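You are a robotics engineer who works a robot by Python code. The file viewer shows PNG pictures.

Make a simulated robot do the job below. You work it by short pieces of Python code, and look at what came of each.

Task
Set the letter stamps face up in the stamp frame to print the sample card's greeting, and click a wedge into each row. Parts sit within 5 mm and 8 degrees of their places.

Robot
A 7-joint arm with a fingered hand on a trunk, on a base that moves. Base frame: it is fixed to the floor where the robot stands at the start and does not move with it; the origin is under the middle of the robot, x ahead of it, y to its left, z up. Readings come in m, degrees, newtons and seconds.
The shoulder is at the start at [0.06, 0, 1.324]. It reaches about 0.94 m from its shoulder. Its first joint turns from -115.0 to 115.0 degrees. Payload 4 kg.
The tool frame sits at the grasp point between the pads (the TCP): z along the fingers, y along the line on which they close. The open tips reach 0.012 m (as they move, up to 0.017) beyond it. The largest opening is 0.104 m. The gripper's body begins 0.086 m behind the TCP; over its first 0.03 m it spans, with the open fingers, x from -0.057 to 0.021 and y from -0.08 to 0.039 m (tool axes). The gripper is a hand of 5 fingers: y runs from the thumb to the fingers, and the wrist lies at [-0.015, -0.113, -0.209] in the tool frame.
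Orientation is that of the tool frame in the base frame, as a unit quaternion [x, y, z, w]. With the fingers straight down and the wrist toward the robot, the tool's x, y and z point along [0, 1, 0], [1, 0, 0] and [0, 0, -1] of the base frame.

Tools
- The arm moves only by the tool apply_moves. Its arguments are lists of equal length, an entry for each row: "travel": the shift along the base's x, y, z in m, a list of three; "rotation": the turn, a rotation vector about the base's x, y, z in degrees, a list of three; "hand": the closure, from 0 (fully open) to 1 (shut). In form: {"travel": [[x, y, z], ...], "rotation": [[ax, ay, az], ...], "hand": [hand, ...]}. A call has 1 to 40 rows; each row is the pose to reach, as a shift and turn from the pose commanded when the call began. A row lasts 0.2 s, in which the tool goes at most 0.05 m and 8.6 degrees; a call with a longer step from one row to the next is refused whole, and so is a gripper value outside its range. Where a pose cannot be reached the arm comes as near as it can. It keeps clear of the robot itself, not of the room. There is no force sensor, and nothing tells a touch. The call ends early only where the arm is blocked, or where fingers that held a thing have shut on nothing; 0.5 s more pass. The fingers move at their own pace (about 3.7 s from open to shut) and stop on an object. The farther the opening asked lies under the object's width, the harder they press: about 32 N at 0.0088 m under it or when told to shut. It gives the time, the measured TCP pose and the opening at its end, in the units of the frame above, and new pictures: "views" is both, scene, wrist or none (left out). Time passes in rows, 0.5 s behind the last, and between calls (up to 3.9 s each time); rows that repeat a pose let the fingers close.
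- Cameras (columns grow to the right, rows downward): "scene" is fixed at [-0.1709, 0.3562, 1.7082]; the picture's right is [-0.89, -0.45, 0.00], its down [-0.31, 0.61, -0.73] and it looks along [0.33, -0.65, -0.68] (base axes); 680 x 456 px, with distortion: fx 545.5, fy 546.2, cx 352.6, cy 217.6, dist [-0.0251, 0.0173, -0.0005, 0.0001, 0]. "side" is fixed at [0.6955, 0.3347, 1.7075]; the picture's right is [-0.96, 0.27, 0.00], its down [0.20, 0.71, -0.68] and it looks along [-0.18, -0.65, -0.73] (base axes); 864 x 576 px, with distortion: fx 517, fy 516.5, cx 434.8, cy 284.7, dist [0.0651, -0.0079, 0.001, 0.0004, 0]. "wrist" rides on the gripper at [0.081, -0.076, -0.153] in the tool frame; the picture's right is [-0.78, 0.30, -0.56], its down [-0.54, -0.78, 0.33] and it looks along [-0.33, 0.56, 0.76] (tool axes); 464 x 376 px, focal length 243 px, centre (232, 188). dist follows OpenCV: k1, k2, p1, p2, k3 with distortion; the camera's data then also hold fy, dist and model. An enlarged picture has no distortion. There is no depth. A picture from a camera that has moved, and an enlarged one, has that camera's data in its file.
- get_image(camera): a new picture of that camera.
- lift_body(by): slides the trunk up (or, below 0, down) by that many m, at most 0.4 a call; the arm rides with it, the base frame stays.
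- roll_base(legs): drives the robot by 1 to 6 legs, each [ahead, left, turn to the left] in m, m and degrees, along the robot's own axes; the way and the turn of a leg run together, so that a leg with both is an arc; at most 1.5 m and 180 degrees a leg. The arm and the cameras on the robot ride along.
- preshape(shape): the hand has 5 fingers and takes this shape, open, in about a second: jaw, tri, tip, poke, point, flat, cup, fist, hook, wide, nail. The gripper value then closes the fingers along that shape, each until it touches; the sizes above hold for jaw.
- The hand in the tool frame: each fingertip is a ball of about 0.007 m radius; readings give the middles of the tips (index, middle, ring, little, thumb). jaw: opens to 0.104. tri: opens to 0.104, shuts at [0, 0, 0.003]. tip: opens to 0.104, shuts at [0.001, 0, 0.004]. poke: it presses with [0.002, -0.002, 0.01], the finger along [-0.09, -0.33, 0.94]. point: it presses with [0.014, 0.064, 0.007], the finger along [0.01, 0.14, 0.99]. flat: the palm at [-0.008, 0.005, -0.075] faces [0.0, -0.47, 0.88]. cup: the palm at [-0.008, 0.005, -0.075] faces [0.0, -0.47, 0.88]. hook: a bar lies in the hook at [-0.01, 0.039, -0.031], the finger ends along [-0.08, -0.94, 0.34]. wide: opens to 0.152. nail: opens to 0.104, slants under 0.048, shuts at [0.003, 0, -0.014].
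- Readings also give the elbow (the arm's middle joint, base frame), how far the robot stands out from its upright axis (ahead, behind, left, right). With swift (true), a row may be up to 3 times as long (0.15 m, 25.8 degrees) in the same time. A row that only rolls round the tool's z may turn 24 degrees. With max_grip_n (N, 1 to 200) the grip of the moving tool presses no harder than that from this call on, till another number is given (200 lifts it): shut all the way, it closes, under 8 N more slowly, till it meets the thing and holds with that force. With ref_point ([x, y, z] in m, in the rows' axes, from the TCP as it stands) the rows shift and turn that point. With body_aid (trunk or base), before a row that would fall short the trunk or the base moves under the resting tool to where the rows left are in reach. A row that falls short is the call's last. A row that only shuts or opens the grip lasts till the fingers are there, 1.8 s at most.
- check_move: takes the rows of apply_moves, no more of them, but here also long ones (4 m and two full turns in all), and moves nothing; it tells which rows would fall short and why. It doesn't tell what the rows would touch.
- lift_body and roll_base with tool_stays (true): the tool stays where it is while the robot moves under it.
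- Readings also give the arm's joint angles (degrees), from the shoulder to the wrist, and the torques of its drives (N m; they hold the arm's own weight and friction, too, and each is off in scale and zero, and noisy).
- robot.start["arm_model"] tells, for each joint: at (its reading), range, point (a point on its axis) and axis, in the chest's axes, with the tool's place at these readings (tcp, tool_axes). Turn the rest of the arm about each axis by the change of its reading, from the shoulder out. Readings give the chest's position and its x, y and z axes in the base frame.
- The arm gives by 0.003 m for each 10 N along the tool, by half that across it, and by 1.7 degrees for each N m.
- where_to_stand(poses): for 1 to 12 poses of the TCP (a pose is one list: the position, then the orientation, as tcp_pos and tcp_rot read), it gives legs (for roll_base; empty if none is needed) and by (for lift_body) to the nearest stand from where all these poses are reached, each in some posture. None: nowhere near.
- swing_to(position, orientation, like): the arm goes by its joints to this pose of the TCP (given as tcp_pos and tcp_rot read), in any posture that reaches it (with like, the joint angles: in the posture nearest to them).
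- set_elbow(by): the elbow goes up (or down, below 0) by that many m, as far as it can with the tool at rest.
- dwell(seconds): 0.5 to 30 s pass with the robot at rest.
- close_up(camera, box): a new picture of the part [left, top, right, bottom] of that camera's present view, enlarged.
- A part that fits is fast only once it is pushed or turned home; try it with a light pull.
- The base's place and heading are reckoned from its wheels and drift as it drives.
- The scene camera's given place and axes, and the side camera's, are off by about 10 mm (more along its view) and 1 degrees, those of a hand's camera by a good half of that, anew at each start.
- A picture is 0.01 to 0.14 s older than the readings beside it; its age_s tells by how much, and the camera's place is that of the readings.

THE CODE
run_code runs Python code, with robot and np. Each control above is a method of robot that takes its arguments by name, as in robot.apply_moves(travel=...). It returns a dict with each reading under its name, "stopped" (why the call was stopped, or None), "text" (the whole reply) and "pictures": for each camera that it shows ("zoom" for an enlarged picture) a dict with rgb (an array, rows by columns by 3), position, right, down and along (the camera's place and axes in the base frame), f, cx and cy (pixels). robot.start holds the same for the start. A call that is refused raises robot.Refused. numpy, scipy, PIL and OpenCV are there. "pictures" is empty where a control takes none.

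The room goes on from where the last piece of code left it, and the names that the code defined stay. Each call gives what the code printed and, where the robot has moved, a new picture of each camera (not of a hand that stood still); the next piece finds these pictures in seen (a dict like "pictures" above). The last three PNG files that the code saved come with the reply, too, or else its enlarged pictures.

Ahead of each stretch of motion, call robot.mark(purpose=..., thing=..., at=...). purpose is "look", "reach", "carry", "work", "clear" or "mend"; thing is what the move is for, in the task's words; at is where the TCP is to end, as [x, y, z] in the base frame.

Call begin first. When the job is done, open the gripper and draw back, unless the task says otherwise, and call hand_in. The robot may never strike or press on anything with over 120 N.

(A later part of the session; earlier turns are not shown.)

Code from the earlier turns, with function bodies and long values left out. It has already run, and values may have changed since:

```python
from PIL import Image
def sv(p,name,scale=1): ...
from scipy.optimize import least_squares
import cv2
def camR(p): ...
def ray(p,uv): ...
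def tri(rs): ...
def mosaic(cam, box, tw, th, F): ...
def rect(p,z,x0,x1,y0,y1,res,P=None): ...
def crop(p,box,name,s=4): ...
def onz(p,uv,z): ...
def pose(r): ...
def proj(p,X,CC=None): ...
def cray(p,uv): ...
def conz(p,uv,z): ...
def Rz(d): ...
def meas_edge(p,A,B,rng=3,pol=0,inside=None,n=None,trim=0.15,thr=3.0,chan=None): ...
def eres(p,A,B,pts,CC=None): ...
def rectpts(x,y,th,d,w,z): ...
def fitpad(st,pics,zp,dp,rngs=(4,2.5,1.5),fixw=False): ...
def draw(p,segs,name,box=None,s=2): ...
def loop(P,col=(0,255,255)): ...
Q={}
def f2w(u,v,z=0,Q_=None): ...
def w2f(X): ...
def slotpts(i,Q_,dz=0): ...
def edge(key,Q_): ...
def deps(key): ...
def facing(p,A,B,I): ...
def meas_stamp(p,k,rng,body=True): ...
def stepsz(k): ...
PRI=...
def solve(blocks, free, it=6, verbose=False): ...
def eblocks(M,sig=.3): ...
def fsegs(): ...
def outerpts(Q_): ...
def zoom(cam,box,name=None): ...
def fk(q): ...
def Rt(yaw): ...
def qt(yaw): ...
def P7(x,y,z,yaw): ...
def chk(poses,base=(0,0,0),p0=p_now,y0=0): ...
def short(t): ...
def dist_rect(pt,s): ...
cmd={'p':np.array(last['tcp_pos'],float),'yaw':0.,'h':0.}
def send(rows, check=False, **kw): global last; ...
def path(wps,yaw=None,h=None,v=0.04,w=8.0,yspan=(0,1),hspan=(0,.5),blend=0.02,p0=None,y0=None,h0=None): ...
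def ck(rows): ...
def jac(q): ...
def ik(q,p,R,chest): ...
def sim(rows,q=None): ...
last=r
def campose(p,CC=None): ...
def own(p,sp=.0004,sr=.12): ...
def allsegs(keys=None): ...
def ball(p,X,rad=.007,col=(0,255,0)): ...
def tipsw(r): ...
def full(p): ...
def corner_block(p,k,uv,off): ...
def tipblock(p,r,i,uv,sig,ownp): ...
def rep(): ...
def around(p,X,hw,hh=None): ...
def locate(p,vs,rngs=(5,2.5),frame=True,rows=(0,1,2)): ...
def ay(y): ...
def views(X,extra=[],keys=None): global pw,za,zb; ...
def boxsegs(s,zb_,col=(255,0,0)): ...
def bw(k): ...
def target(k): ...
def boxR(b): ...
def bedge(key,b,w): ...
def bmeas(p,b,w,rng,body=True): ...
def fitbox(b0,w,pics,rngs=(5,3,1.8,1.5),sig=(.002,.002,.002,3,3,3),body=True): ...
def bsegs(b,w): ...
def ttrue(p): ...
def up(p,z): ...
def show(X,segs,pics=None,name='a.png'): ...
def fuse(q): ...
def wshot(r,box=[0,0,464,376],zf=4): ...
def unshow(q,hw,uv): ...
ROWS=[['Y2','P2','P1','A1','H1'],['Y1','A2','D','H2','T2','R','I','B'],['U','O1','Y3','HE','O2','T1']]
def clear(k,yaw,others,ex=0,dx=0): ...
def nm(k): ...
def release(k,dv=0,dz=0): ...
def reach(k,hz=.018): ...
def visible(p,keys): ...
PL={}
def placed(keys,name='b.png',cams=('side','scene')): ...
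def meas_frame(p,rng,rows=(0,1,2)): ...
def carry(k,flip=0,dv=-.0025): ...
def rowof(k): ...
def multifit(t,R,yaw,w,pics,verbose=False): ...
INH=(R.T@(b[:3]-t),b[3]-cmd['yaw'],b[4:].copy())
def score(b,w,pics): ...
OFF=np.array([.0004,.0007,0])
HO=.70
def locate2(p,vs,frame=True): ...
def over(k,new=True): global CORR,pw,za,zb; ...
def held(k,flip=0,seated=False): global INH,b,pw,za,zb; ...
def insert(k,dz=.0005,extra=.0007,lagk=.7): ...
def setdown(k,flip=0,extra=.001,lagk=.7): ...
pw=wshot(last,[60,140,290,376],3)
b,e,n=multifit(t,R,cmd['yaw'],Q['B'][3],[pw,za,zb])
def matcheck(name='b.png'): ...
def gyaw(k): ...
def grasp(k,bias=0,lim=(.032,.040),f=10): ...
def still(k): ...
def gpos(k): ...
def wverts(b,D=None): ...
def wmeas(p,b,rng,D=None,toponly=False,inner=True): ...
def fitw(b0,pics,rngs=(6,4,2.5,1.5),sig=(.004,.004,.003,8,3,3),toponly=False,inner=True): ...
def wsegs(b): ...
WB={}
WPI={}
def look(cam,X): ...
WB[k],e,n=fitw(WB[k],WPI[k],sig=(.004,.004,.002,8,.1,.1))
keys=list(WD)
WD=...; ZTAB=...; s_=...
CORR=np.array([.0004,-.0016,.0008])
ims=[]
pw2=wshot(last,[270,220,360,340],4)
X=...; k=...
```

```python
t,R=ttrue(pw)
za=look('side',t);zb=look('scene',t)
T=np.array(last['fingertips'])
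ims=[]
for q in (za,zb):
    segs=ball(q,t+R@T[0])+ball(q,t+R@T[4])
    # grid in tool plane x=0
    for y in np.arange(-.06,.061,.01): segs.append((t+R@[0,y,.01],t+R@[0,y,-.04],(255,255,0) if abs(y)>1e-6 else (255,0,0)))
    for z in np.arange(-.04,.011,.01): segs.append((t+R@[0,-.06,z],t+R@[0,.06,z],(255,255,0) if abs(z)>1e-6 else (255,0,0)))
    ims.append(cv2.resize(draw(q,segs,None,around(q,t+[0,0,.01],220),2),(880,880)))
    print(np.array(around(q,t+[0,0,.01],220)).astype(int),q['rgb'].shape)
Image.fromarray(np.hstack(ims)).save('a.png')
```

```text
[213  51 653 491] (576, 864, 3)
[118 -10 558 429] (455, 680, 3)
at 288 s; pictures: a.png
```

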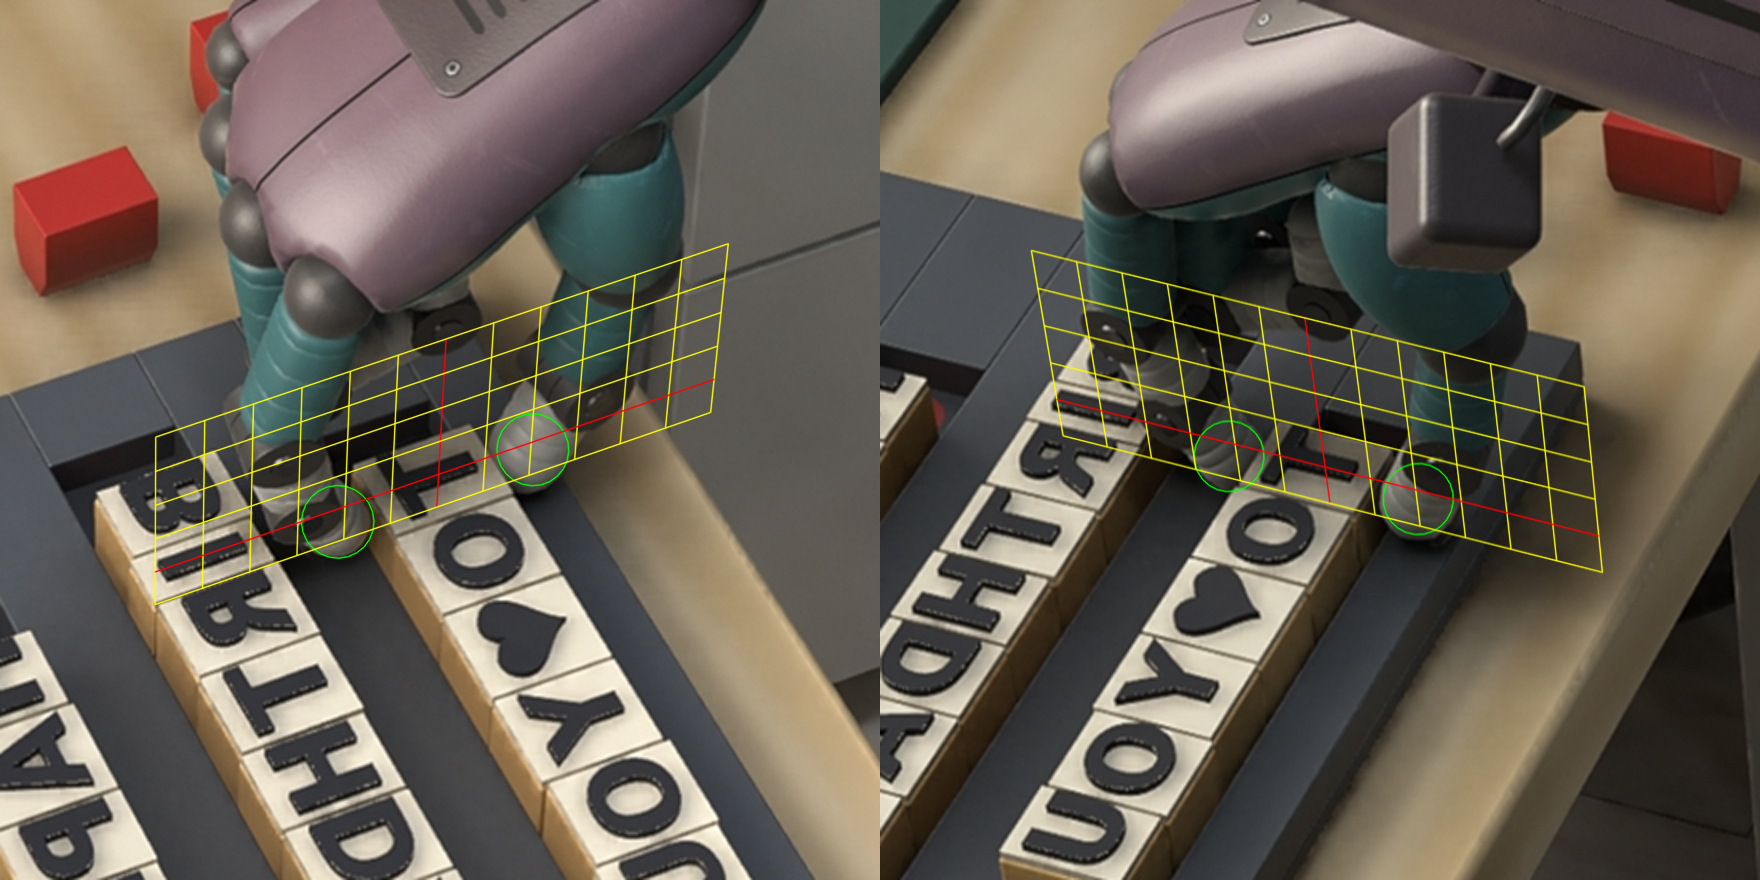

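```python
def tt(a,c):
    ua=(213+a[0]/2,51+a[1]/2);uc=(118+(c[0]-880)/2,c[1]*429/880)
    o1,d1=cray(za,ua);o2,d2=cray(zb,uc)
    s=np.linalg.lstsq(np.c_[d1,-d2],o2-o1,rcond=None)[0];X=(o1+s[0]*d1+o2+s[1]*d2)/2
    return np.round(R.T@(X-t)*1000,1),round(np.linalg.norm(o1+s[0]*d1-o2-s[1]*d2)*1000,1)
print('thumb IP',tt((597,402),(1432,465)));print('idx DIP',tt((318,520),(1165,420)));print('idx PIP',tt((288,470),(1110,340)))
```

```text
thumb IP (array([  8.4, -29. , -17.1]), np.float64(0.2))
idx DIP (array([  8.7,  30.1, -11.1]), np.float64(0.5))
idx PIP (array([ 11.4,  38. , -32.6]), np.float64(0.3))
at 288 s; pictures: none, as the robot has not moved
```

```python
WG=.0226
WROW={'W1':1,'W2':2,'W3':0}
def wgpos(k): return WB[k][:3]+[0,0,WG]-Rt(WB[k][3])@OFF
def wreach(k,hz=.018):
    g=wgpos(k);robot.mark(purpose='reach',thing='wedge',at=[float(x) for x in g])
    return send(path([up(cmd['p'],.826),up(g,.822),g+[0,0,hz]],yaw=WB[k][3],h=HO,yspan=(.16,.88),blend=.02))
def wjoint(b0,pw,fixed,sig,frame=True,rngs=(5,3,2,1.5),toponly=False):
    Q['_b']=np.array(b0,float);PRI['_b']=(np.array(b0,float),np.array(sig))
    for rng in rngs:
        M=[m for p in [pw]+fixed for m in wmeas(p,Q['_b'],rng*(1.4 if p['cam']=='wrist' else 1),None,toponly,rng<3)];sg=max(.4,rng/4)
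        def blk(p,key,m):
            def f(Q_):
                V=np.vstack(wverts(Q_['_b']));return eres(p,V[key[0]],V[key[1]],m,Q_)/sg
            return (f,['_b']+([pw['own']] if p is pw else []),True)
        Mf=[m for m in meas_frame(pw,min(rng,3),(0,1,2)) if len(m[2])>3] if frame else []
        e,sd=solve([blk(*m) for m in M]+(eblocks(Mf,.5) if Mf else []),['_b',pw['own']],it=4)
    return Q.pop('_b'),e*sg,[sum(len(m[2]) for m in M if m[0] is p) for p in [pw]+fixed]+[sum(len(m[2]) for m in Mf)]
def wover(k,frame=True):
    global pw,za,zb,CORR
    X=WB[k][:3]+[0,0,.025]
    pw=wshot(last,[20,100,300,376],3);own(pw,.0012,.12);za=look('side',X);zb=look('scene',X)
    bb,e,n=wjoint(WB[k],pw,[za,zb],(.0003,.0003,.0001,.5,.01,.01),frame,rngs=(7,4,2.5,1.5))
    t,R=ttrue(pw);CORR=t-cmd['p']
    print(k,'moved',np.round((bb-WB[k])[:3]*1000,2),round(bb[3]-WB[k][3],2),'e',round(e,2),n,'own',np.round(Q[pw['own']]*1000,1),'true-cmd',np.round(CORR*1000,1))
    WB[k]=bb;T=pw['tips']
    ims=[draw(q,wsegs(bb)+ball(q,t+R@T[0])+ball(q,t+R@T[4]),None,around(q,X,hw),600/(2*hw)) for q,hw in((pw,150),(za,110),(zb,110))]
    Image.fromarray(np.hstack([cv2.resize(i,(600,600)) for i in ims])).save('a.png')
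wreach('W1');wover('W1')
placed(['H1','B','T1','O2'])
```

```text
t 290.6 tcp [ 0.4778 -0.4853  0.7999] err mm [ 0.6 -1.5 -0.3] rot err [ 0.07  0.09 -0.19] open 0.0326 tips [-0.0003  0.0232  0.0044] [-0.0001 -0.0232  0.0035] q [27.1, 91.3, -16.6, 110.1, -39.5, -63.9, 0.0] 
W1 moved [-0.1   0.13  0.11] -0.1 e 0.15 [56, 48, 45, 93] own [-1.   0.1  0.4  0.5  1.1 -1.4] true-cmd [ 0.1 -1.  -0.2]
  H1 off mm [ 0.4  0.8 -0. ] yaw -0.1 tilt [-0.7 -0.1] 0.18 59
  B off mm [-0.7  1.6 -0. ] yaw 0.9 tilt [-0.2  0.1] 0.11 55
  T1 off mm [0.2 1.3 0. ] yaw 0.5 tilt [ 0.2 -0. ] 0.09 61
  O2 off mm [0.3 1.3 0. ] yaw 0.3 tilt [0.4 0.1] 0.12 61
at 291 s; pictures: scene, wrist, side, a.png, b.png
```

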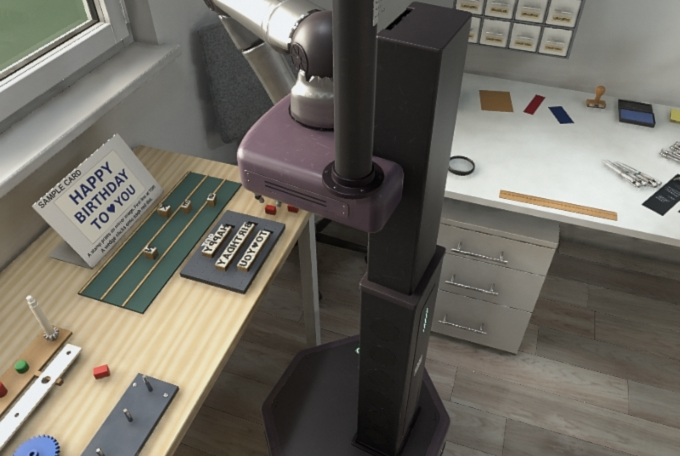

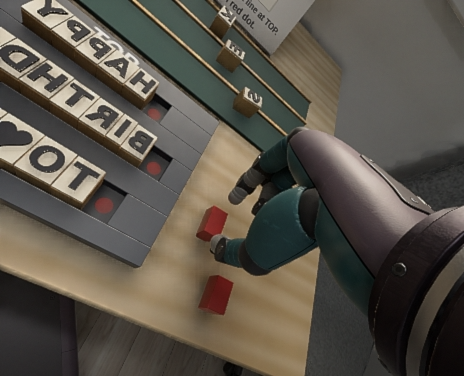

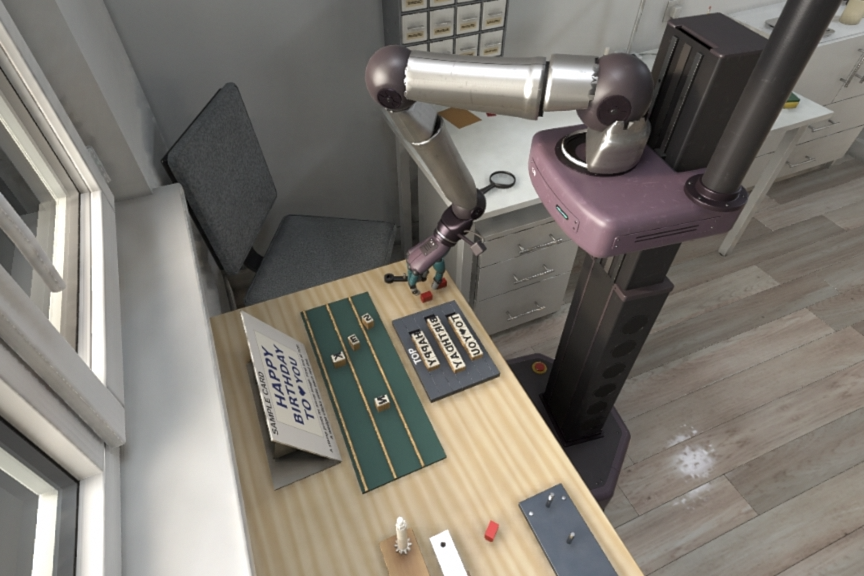

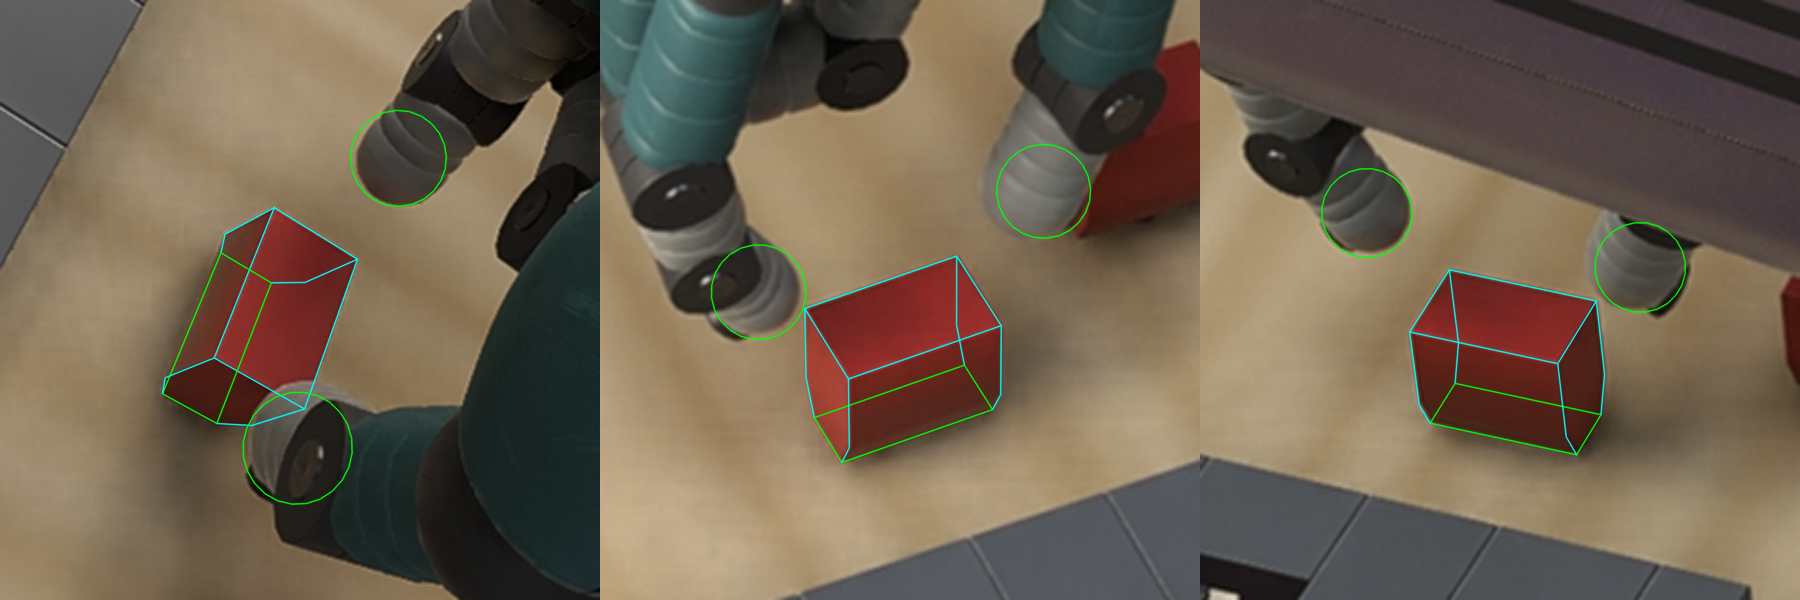

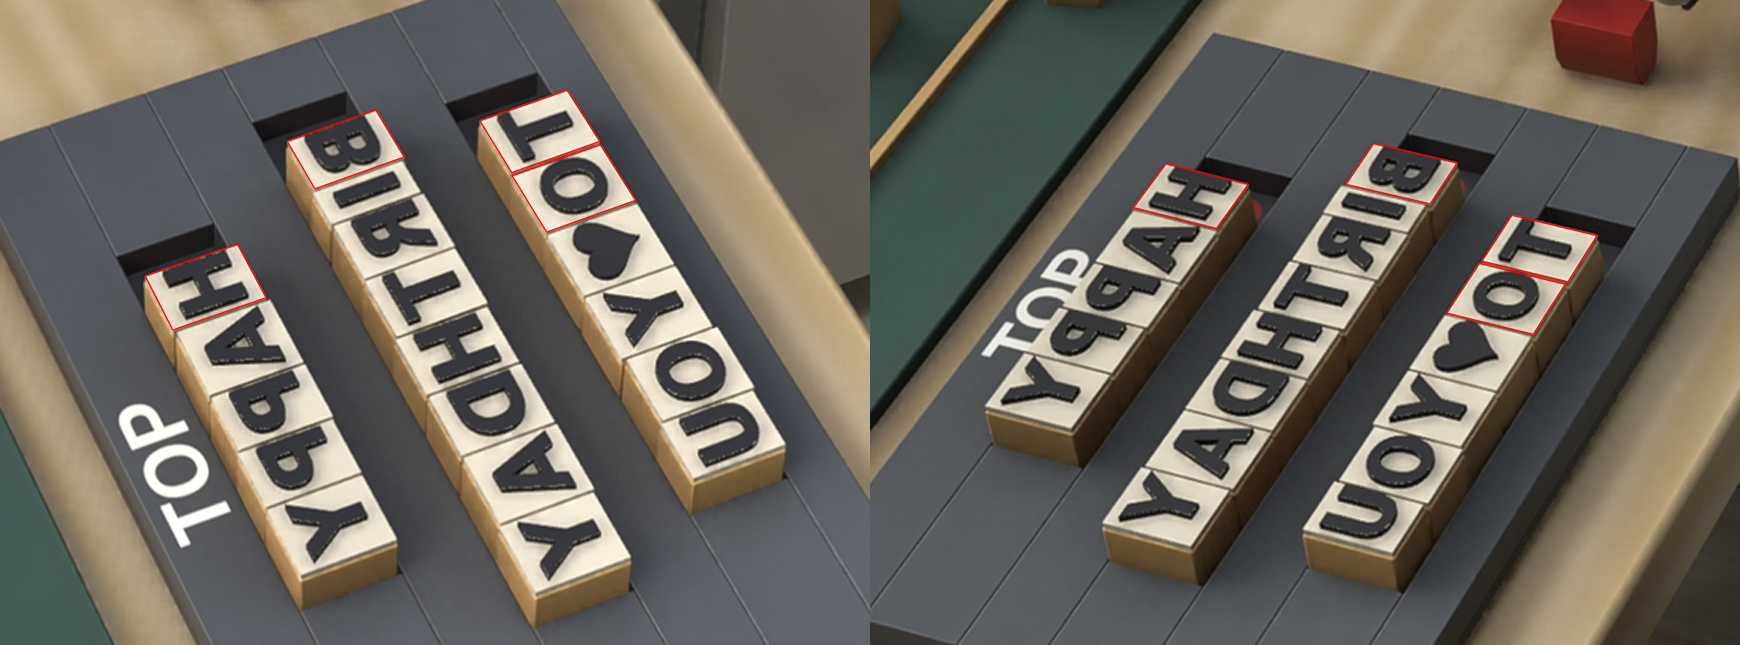

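```python
pd=wshot(last,[70,85,200,235],5);pd['own']=pw['own']
ims=[];DOT={}
for i in range(3):
    u0=(1-i)*Q['FD'][1];v0=-(Q['FD'][2+i]/2-.0085)
    uu,vv=np.meshgrid(np.linspace(.016,-.016,320),np.linspace(.016,-.016,320),indexing='ij')
    P=np.array([f2w(u0,v0,-.009)])+np.c_[uu.ravel(),vv.ravel(),0*uu.ravel()]@Rz(Q['FP'][2]).T
    U=(proj(pd,P)-.5).astype(np.float32).reshape(320,320,2)
    im=cv2.remap(pd['rgb'],U[...,0],U[...,1],cv2.INTER_CUBIC);m=(im[...,0].astype(int)-im[...,1])>15
    cs=max(cv2.findContours(m.astype(np.uint8),cv2.RETR_EXTERNAL,cv2.CHAIN_APPROX_NONE)[0],key=len);(cx,cy),r=cv2.minEnclosingCircle(cs)
    DOT[i]=np.array([u0+.016-cy*.032/319,v0+.016-cx*.032/319]);k=ROWS[i][-1]
    print(i,np.round(DOT[i]*1000,1),'r',round(r*.1,1),'wall',round(-Q['FD'][2+i]*500,1),'stamp edge',round((PL[k][1]-bw(k)/2)*1000,1))
    im=np.clip(im.astype(int)*2,0,255).astype(np.uint8);cv2.circle(im,(int(cx),int(cy)),int(r),(0,255,0));ims.append(im)
Image.fromarray(np.hstack(ims)).save('a.png');Image.fromarray(np.clip(pd['rgb'].astype(int)*1.4,0,255).astype(np.uint8)).save('b.png')
```

```text
0 [ 54.3 -36.8] r 10.9 wall -58.8 stamp edge -40.1
1 [  4.2 -65.2] r 11.8 wall -85.7 stamp edge -65.9
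2 [-45.6 -50. ] r 12.5 wall -71.3 stamp edge -52.0
at 291 s; pictures: a.png, b.png
```

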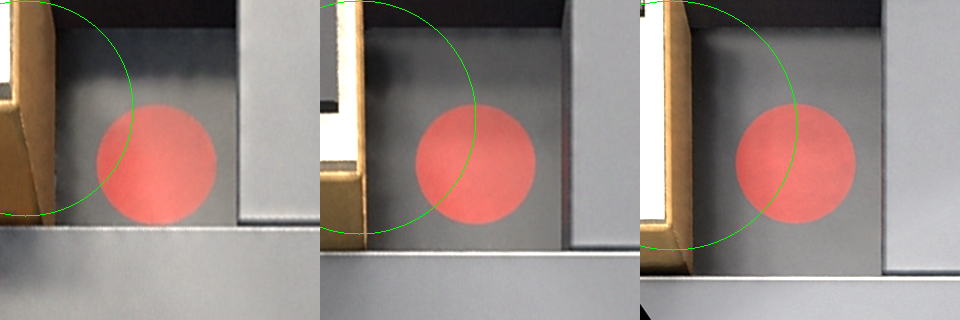

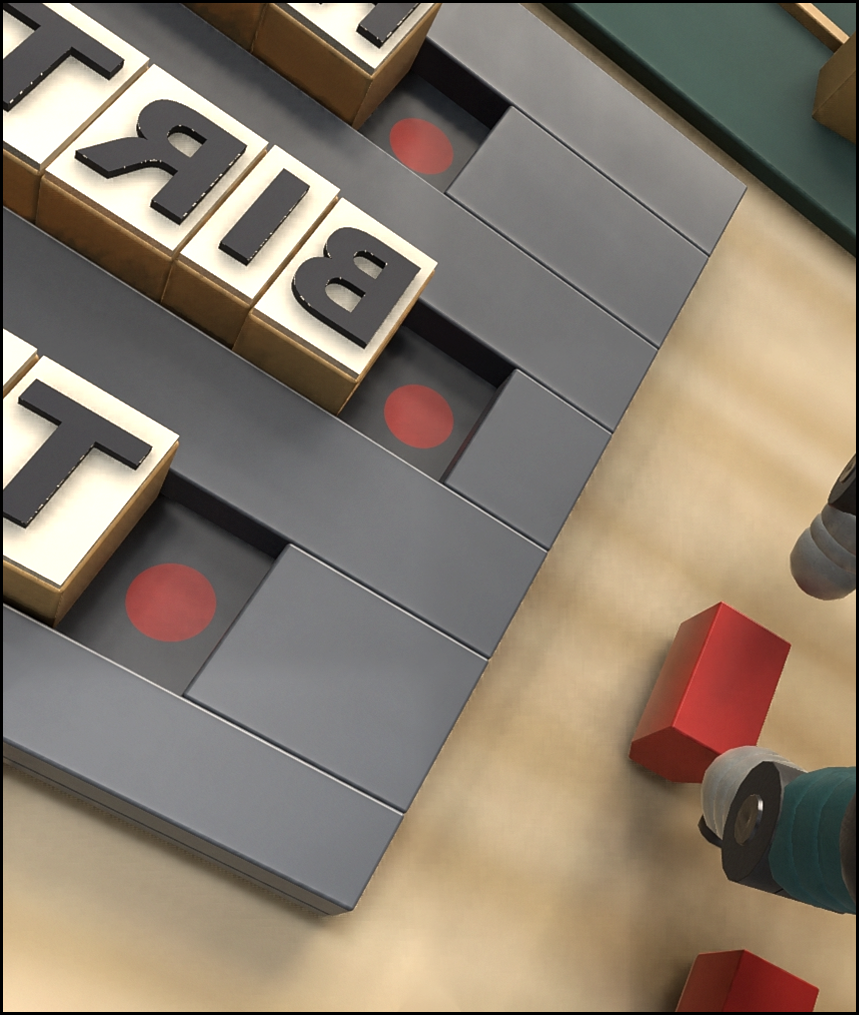

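```python
WG=.0220
DOT={i:np.array([(1-i)*Q['FD'][1],-(Q['FD'][2+i]/2-.0087)]) for i in range(3)}
def wgrasp(k,f=14):
    y=WB[k][3];g=wgpos(k)-CORR
    robot.mark(purpose='reach',thing='wedge',at=[float(x) for x in g])
    H=cmd['p'][2]-g[2]
    r=send([(g+[0,0,H*q],y,cmd['h']) for q in (.82,.55,.22,0)]+[(g,y,1)],max_grip_n=f)
    T=np.array(r['fingertips']); assert .031<T[0,1]-T[4,1]<.040,T
def wheld(k,b0=None,toponly=False,frame=True,sig=(.002,.002,.002,3,3,3),rngs=(5,3,2,1.5)):
    global za,zb,pw,b,INH
    pw=wshot(last,[100,130,300,360],3);own(pw,.0008,.12)
    t,R=pw['tcp'];X=t+R@[.0005,.0007,WG]
    za=look('side',X);zb=look('scene',X)
    if frame: M,e=locate2(pw,[])
    t,R=ttrue(pw)
    if b0 is None: b0=[*(t+R@[.0005,.0007,WG]),cmd['yaw'],0,0]
    b,e,n=wjoint(b0,pw,[za,zb],sig,frame,rngs,toponly);t,R=ttrue(pw)
    l=w2f(b[:3]);tl=Rz(-Q['FP'][2])@np.r_[b[4:],0];top=w2f(wverts(b)[0].mean(0))
    print(k,'own',np.round(Q[pw['own']]*1000,1),'fit',round(e,2),n,'| bottom-dot mm',np.round((l-[*DOT[WROW[k]],0])*1000,2),'top',np.round((top-[*DOT[WROW[k]],0])*1000,2),'yaw',round(b[3]-Q['FP'][2],2),'tilt u,v',np.round(tl[:2],2),'| in hand',np.round(R.T@(b[:3]-t)*1000,1),'true-cmd',np.round((t-cmd['p'])*1000,1),'tq',last['joint torques'])
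    show(X+[0,0,.012],wsegs(b)+(fsegs() if frame else []))
wgrasp('W1');wheld('W1');print(np.round((b-WB['W1'])[:3]*1000,1))
```

```text
t 293.2 tcp [ 0.4782 -0.4842  0.7819] err mm [ 1.2 -1.5 -0. ] rot err [ 0.07  0.09 -0.09] open 0.0238 tips [0.0009 0.0165 0.0046] [ 0.0004 -0.0175  0.0019] q [27.3, 94.0, -16.0, 107.4, -38.6, -63.5, -0.4] 
W1 own [-0.6  0.3  0.8 -0.   0.9 -1.9] fit 0.16 [53, 38, 39, 61] | bottom-dot mm [-18.82 -66.24 -14.27] top [-18.29 -66.16   7.4 ] yaw 2.99 tilt u,v [-0.2   1.38] | in hand [ 1.2  1.2 22.7] true-cmd [ 0.6 -0.7  0.8] tq [0.99, -19.25, -0.38, 4.14, -0.1, -0.55, -0.15]
[0.8 1.1 0.3]
at 293 s; pictures: scene, wrist, side, a.png
```

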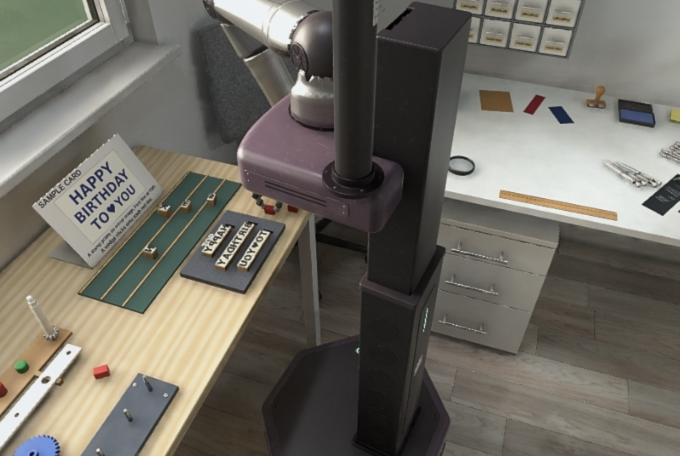

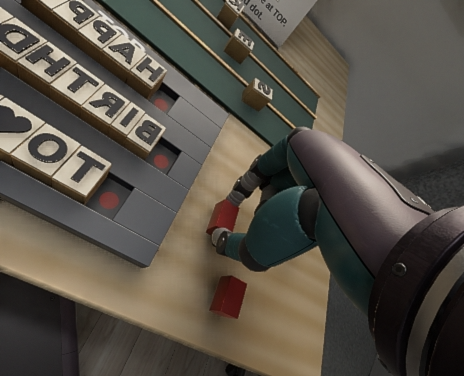

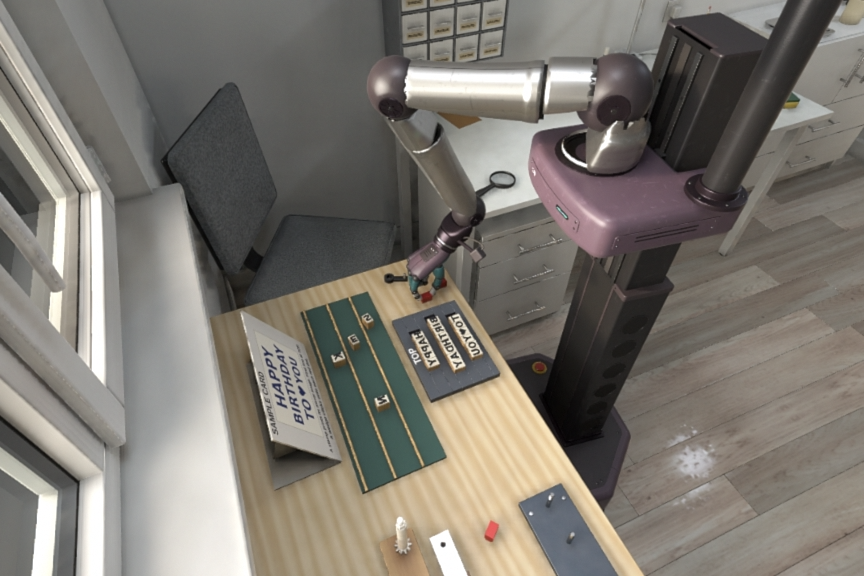

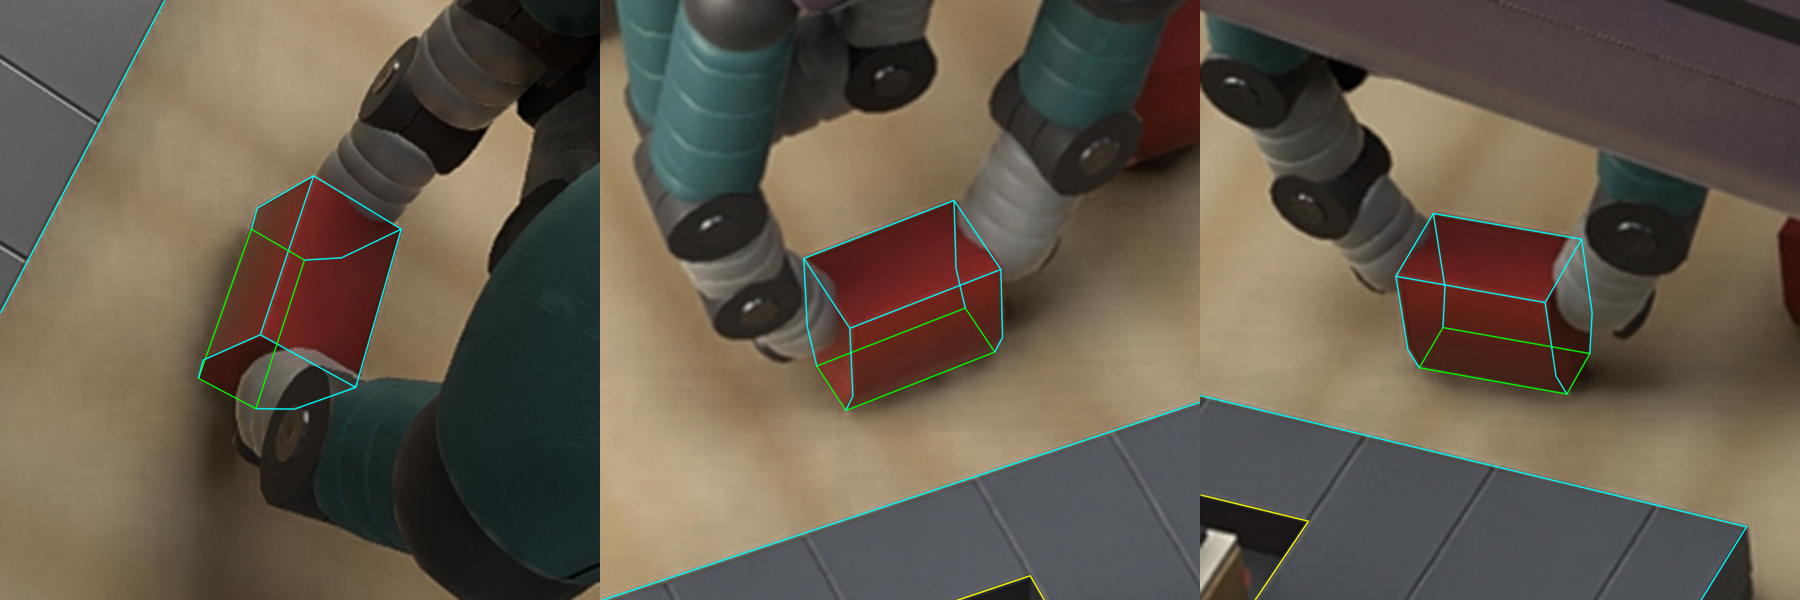

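```python
def wcarry(k,zt=.820,via=[]):
    t,R=ttrue(pw);inh=R.T@(b[:3]-t);yaw=Q['FP'][2]-(b[3]-cmd['yaw'])
    u,v=DOT[WROW[k]];hov=f2w(u,v+.0005,.004)-Rt(yaw)@inh-np.array([.0002,-.001,.001])
    robot.mark(purpose='carry',thing='wedge',at=[float(x) for x in f2w(u,v,.0135)])
    return send(path([up(cmd['p'],zt)]+via+[up(hov,zt),hov],yaw=yaw,yspan=(.2,.8),blend=.02))
wcarry('W1');wheld('W1')
```

```text
t 295.1 tcp [ 0.4876 -0.4141  0.7999] err mm [ 1.2 -0.5 -0.1] rot err [0.07 0.25 0.06] open 0.0234 tips [0.0009 0.0165 0.0046] [ 0.0004 -0.0175  0.0019] q [20.3, 91.6, -8.3, 115.4, -25.1, -64.7, -5.7] 
W1 own [-0.6 -0.1  1.2 -1.2  2.  -2.2] fit 0.2 [47, 30, 26, 90] | bottom-dot mm [0.23 1.3  4.72] top [ 0.85  1.27 26.39] yaw 0.34 tilt u,v [0.06 1.65] | in hand [ 1.5  0.8 22. ] true-cmd [ 0.8 -0.5  1. ] tq [0.9, -18.22, 0.96, 4.74, 0.0, -0.67, -0.2]
at 295 s; pictures: scene, wrist, side, a.png
```

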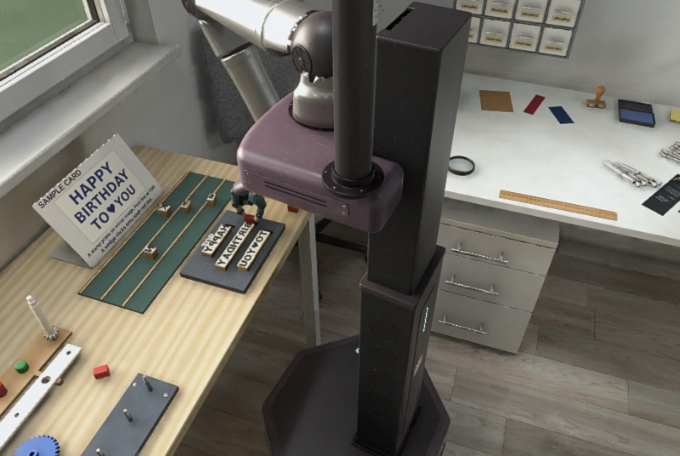

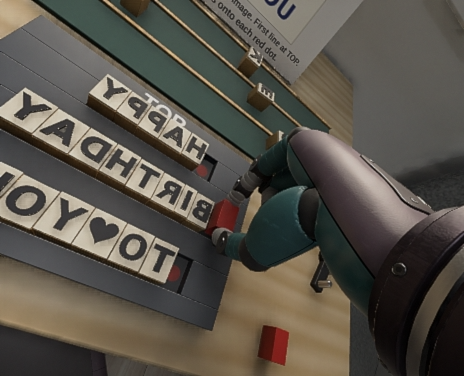

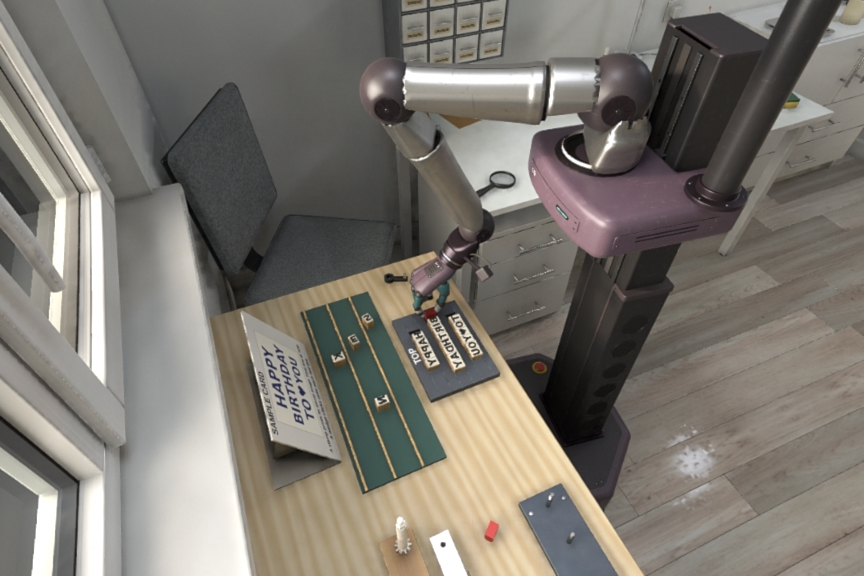

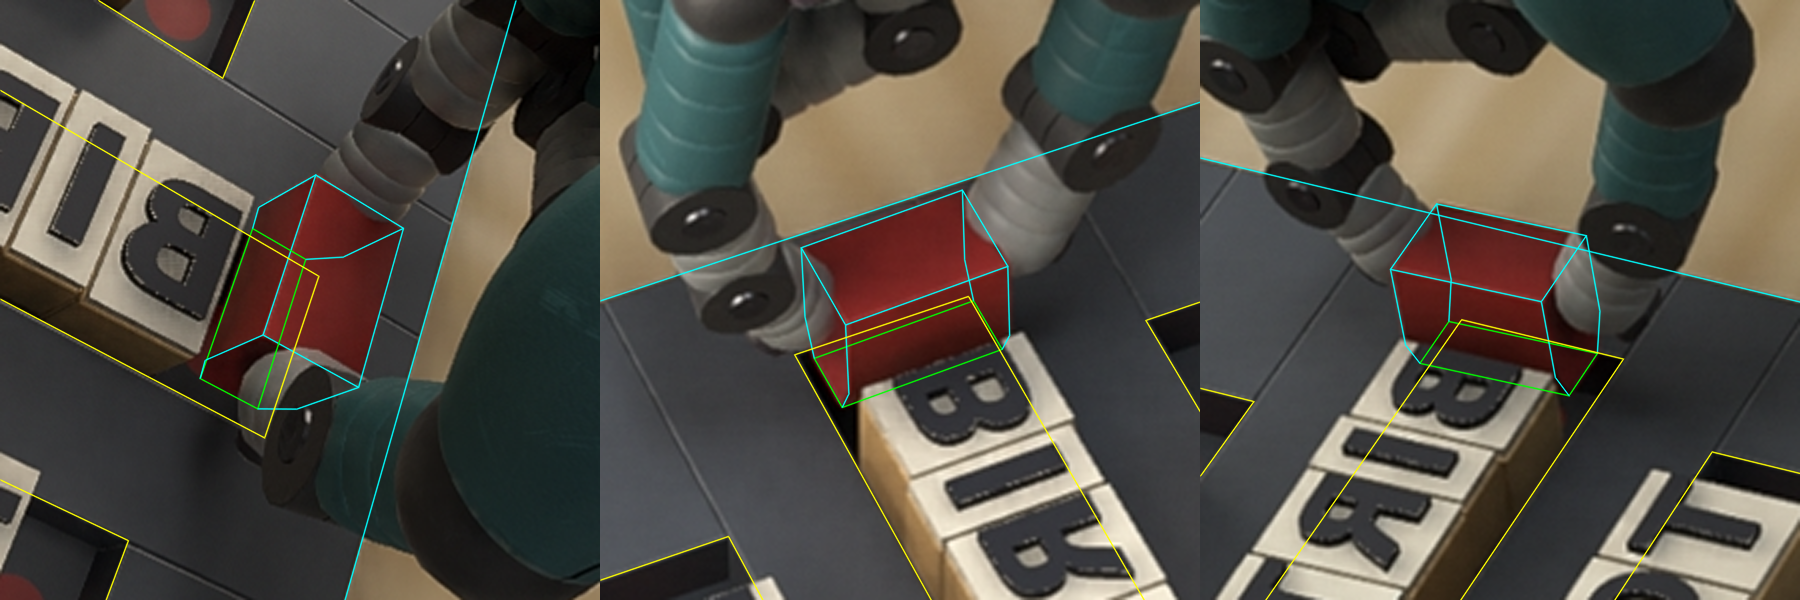

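```python
def winsert(k,over=.0005,lagk=.5):
    u,v=DOT[WROW[k]]; l=w2f(b[:3]); Rf=Rz(Q['FP'][2]); tl=np.radians((Rf.T@np.r_[b[4:],0])[:2])
    lag=Rf.T@(ttrue(pw)[0]-cmd['p'])
    du=u-l[0]-tl[1]*.004+lagk*lag[0]; dv=v-l[1]+.5*(lag[1]+.001)+.0002; dy=Q['FP'][2]-b[3]
    assert abs(du)<.003 and abs(dv)<.004 and abs(dy)<5 and np.abs(tl).max()<.08,(du,dv,dy,tl)
    p0=cmd['p'];y=cmd['yaw']+dy;zf=-l[2]-Q['FD'][8]
    st=[(du,dv,min(0,-l[2]+.002)),(du,dv,-l[2]-.0005),(du,dv,-l[2]-.004),(du,dv,zf+.002),(du,dv,zf-over)]
    if abs(du)>.0007 or abs(dy)>1.5 or abs(lag[0])>.0009: st.insert(1,(du,dv,min(0,-l[2]+.0012)))
    return send([(p0+Rf@np.array(d),y,cmd['h']) for d in st])
def wnow():
    t,R=ttrue(pw);return R.T@(b[:3]-t),b[3]-cmd['yaw'],b[4:].copy()
def wseat(k,z=-.008): return [*f2w(*DOT[WROW[k]],z),Q['FP'][2],0,0]
winsert('W1');wheld('W1',wseat('W1'),toponly=True)
```

```text
t 296.6 tcp [ 0.4886 -0.4146  0.792 ] err mm [ 2.  -0.1  6.2] rot err [ 0.09 -0.08 -0.25] open 0.0236 tips [0.0006 0.014  0.002 ] [ 0.0011 -0.0212  0.0028] q [20.6, 93.2, -8.0, 113.7, -24.7, -64.8, -5.6] 
W1 own [-0.2 -0.3  0.5 -1.2  3.1 -1.4] fit 0.15 [32, 14, 20, 85] | bottom-dot mm [-0.06  0.24 -3.29] top [-2.19  0.65 18.28] yaw -5.53 tilt u,v [-1.07 -5.63] | in hand [ 1.   0.3 20.9] true-cmd [ 0.9 -0.1  6.1] tq [1.22, -15.14, 0.63, 1.95, 0.28, 0.41, -0.25]
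at 297 s; pictures: scene, wrist, side, a.png
```

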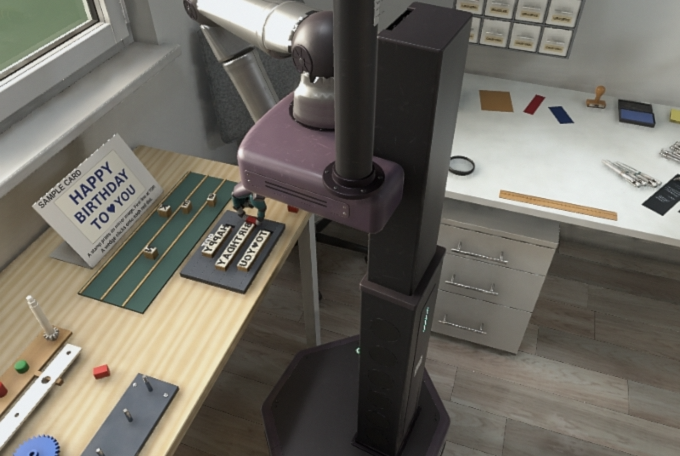

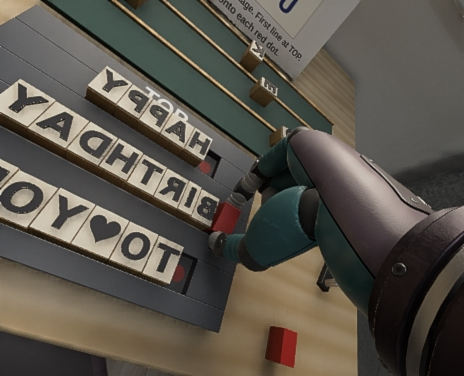

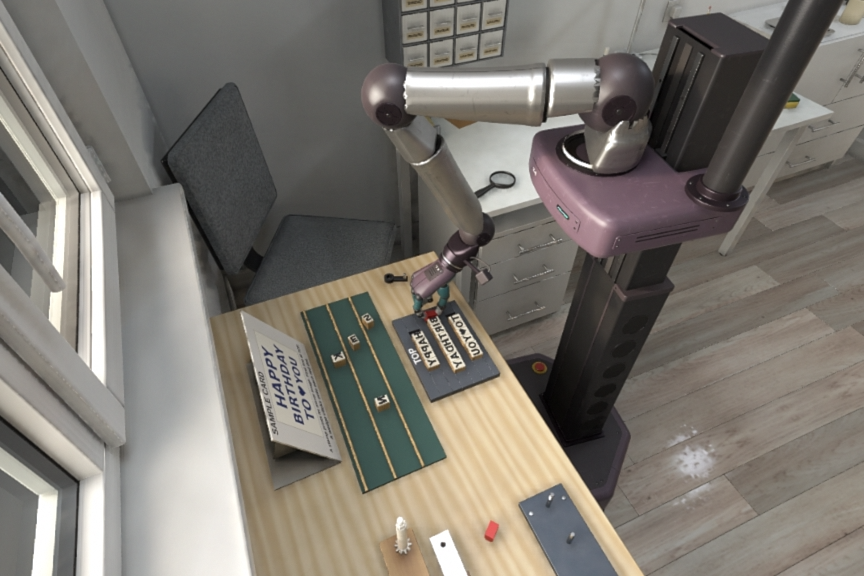

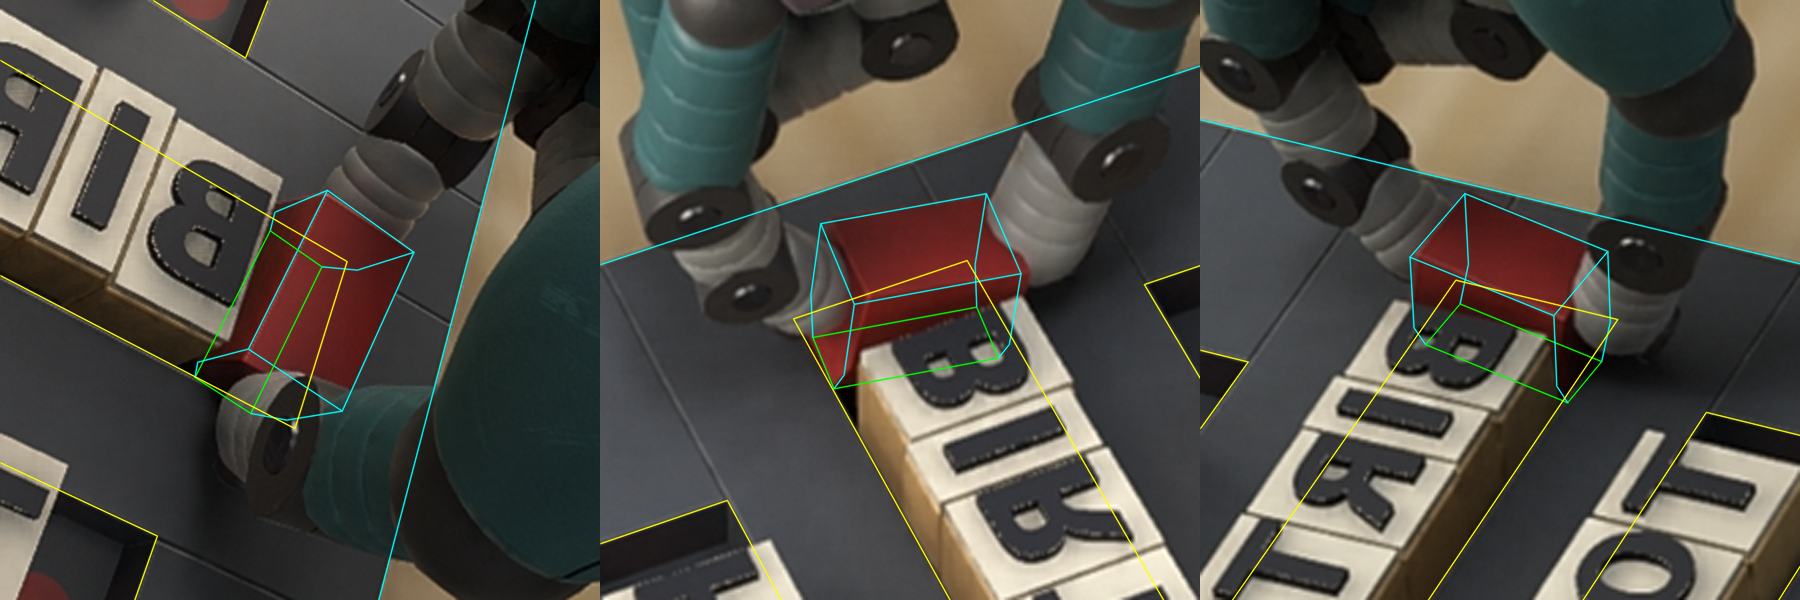

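```python
def wscore(b,pics,toponly=False):
    V=np.vstack(wverts(b));s=0
    for p in pics:
        for _,key,m in wmeas(p,b,2,None,toponly,True): s+=np.sum(np.exp(-(eres(p,V[key[0]],V[key[1]],m)/.7)**2))
    return s
def wmulti(k,zs,tv,tu=(0,),verbose=True):
    c=[];Rf=Rz(Q['FP'][2])
    for z in zs:
        for a in tv:
          for a2 in tu:
            tl=Rf@[a2,a,0]
            bb,e,n=fitw([*f2w(*DOT[WROW[k]],z),Q['FP'][2],tl[0],tl[1]],[pw,za,zb],rngs=(5,3,2,1.5),sig=(.002,.002,.002,2,4,4));c.append((wscore(bb,[pw,za,zb]),bb,e,n))
    c.sort(key=lambda x:-x[0])
    for sc,bb,e,n in c[:4 if verbose else 1]:
        print(round(sc),'bottom-dot',np.round((w2f(bb[:3])-[*DOT[WROW[k]],0])*1000,2),'top',np.round((w2f(wverts(bb)[0].mean(0))-[*DOT[WROW[k]],0])*1000,2),'yaw',round(bb[3]-Q['FP'][2],1),'tilt u,v',np.round((Rf.T@np.r_[bb[4:],0])[:2],1),round(e,2),n)
    return c[0][1]
def show2(X,segs,name='a.png',g=1.6):
    P=((pw,90),(za,75),(zb,75))
    ims=[np.hstack([cv2.resize(draw({**q,'rgb':np.clip(q['rgb']*g,0,255).astype(np.uint8)},s,None,around(q,X,hw),600/(2*hw)),(600,600)) for q,hw in P]) for s in ([],segs)]
    Image.fromarray(np.vstack(ims)).save(name)
b=wmulti('W1',(-.001,-.003,-.005),(0,-5,-10),(0,-6))
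show2(b[:3]+[0,0,.013],wsegs(b))
```

```text
72 bottom-dot [ 1.3   0.66 -2.36] top [-3.22  1.06 18.85] yaw -2.8 tilt u,v [ -1.1 -12. ] 0.15 85
72 bottom-dot [ 1.3   0.65 -2.36] top [-3.22  1.06 18.85] yaw -2.8 tilt u,v [ -1.1 -12. ] 0.15 85
72 bottom-dot [ 1.3   0.68 -2.33] top [-3.23  1.08 18.86] yaw -2.8 tilt u,v [ -1.1 -12.1] 0.15 86
72 bottom-dot [ 1.31  0.65 -2.35] top [-3.22  1.07 18.85] yaw -2.8 tilt u,v [ -1.1 -12. ] 0.16 85
at 297 s; pictures: a.png
```

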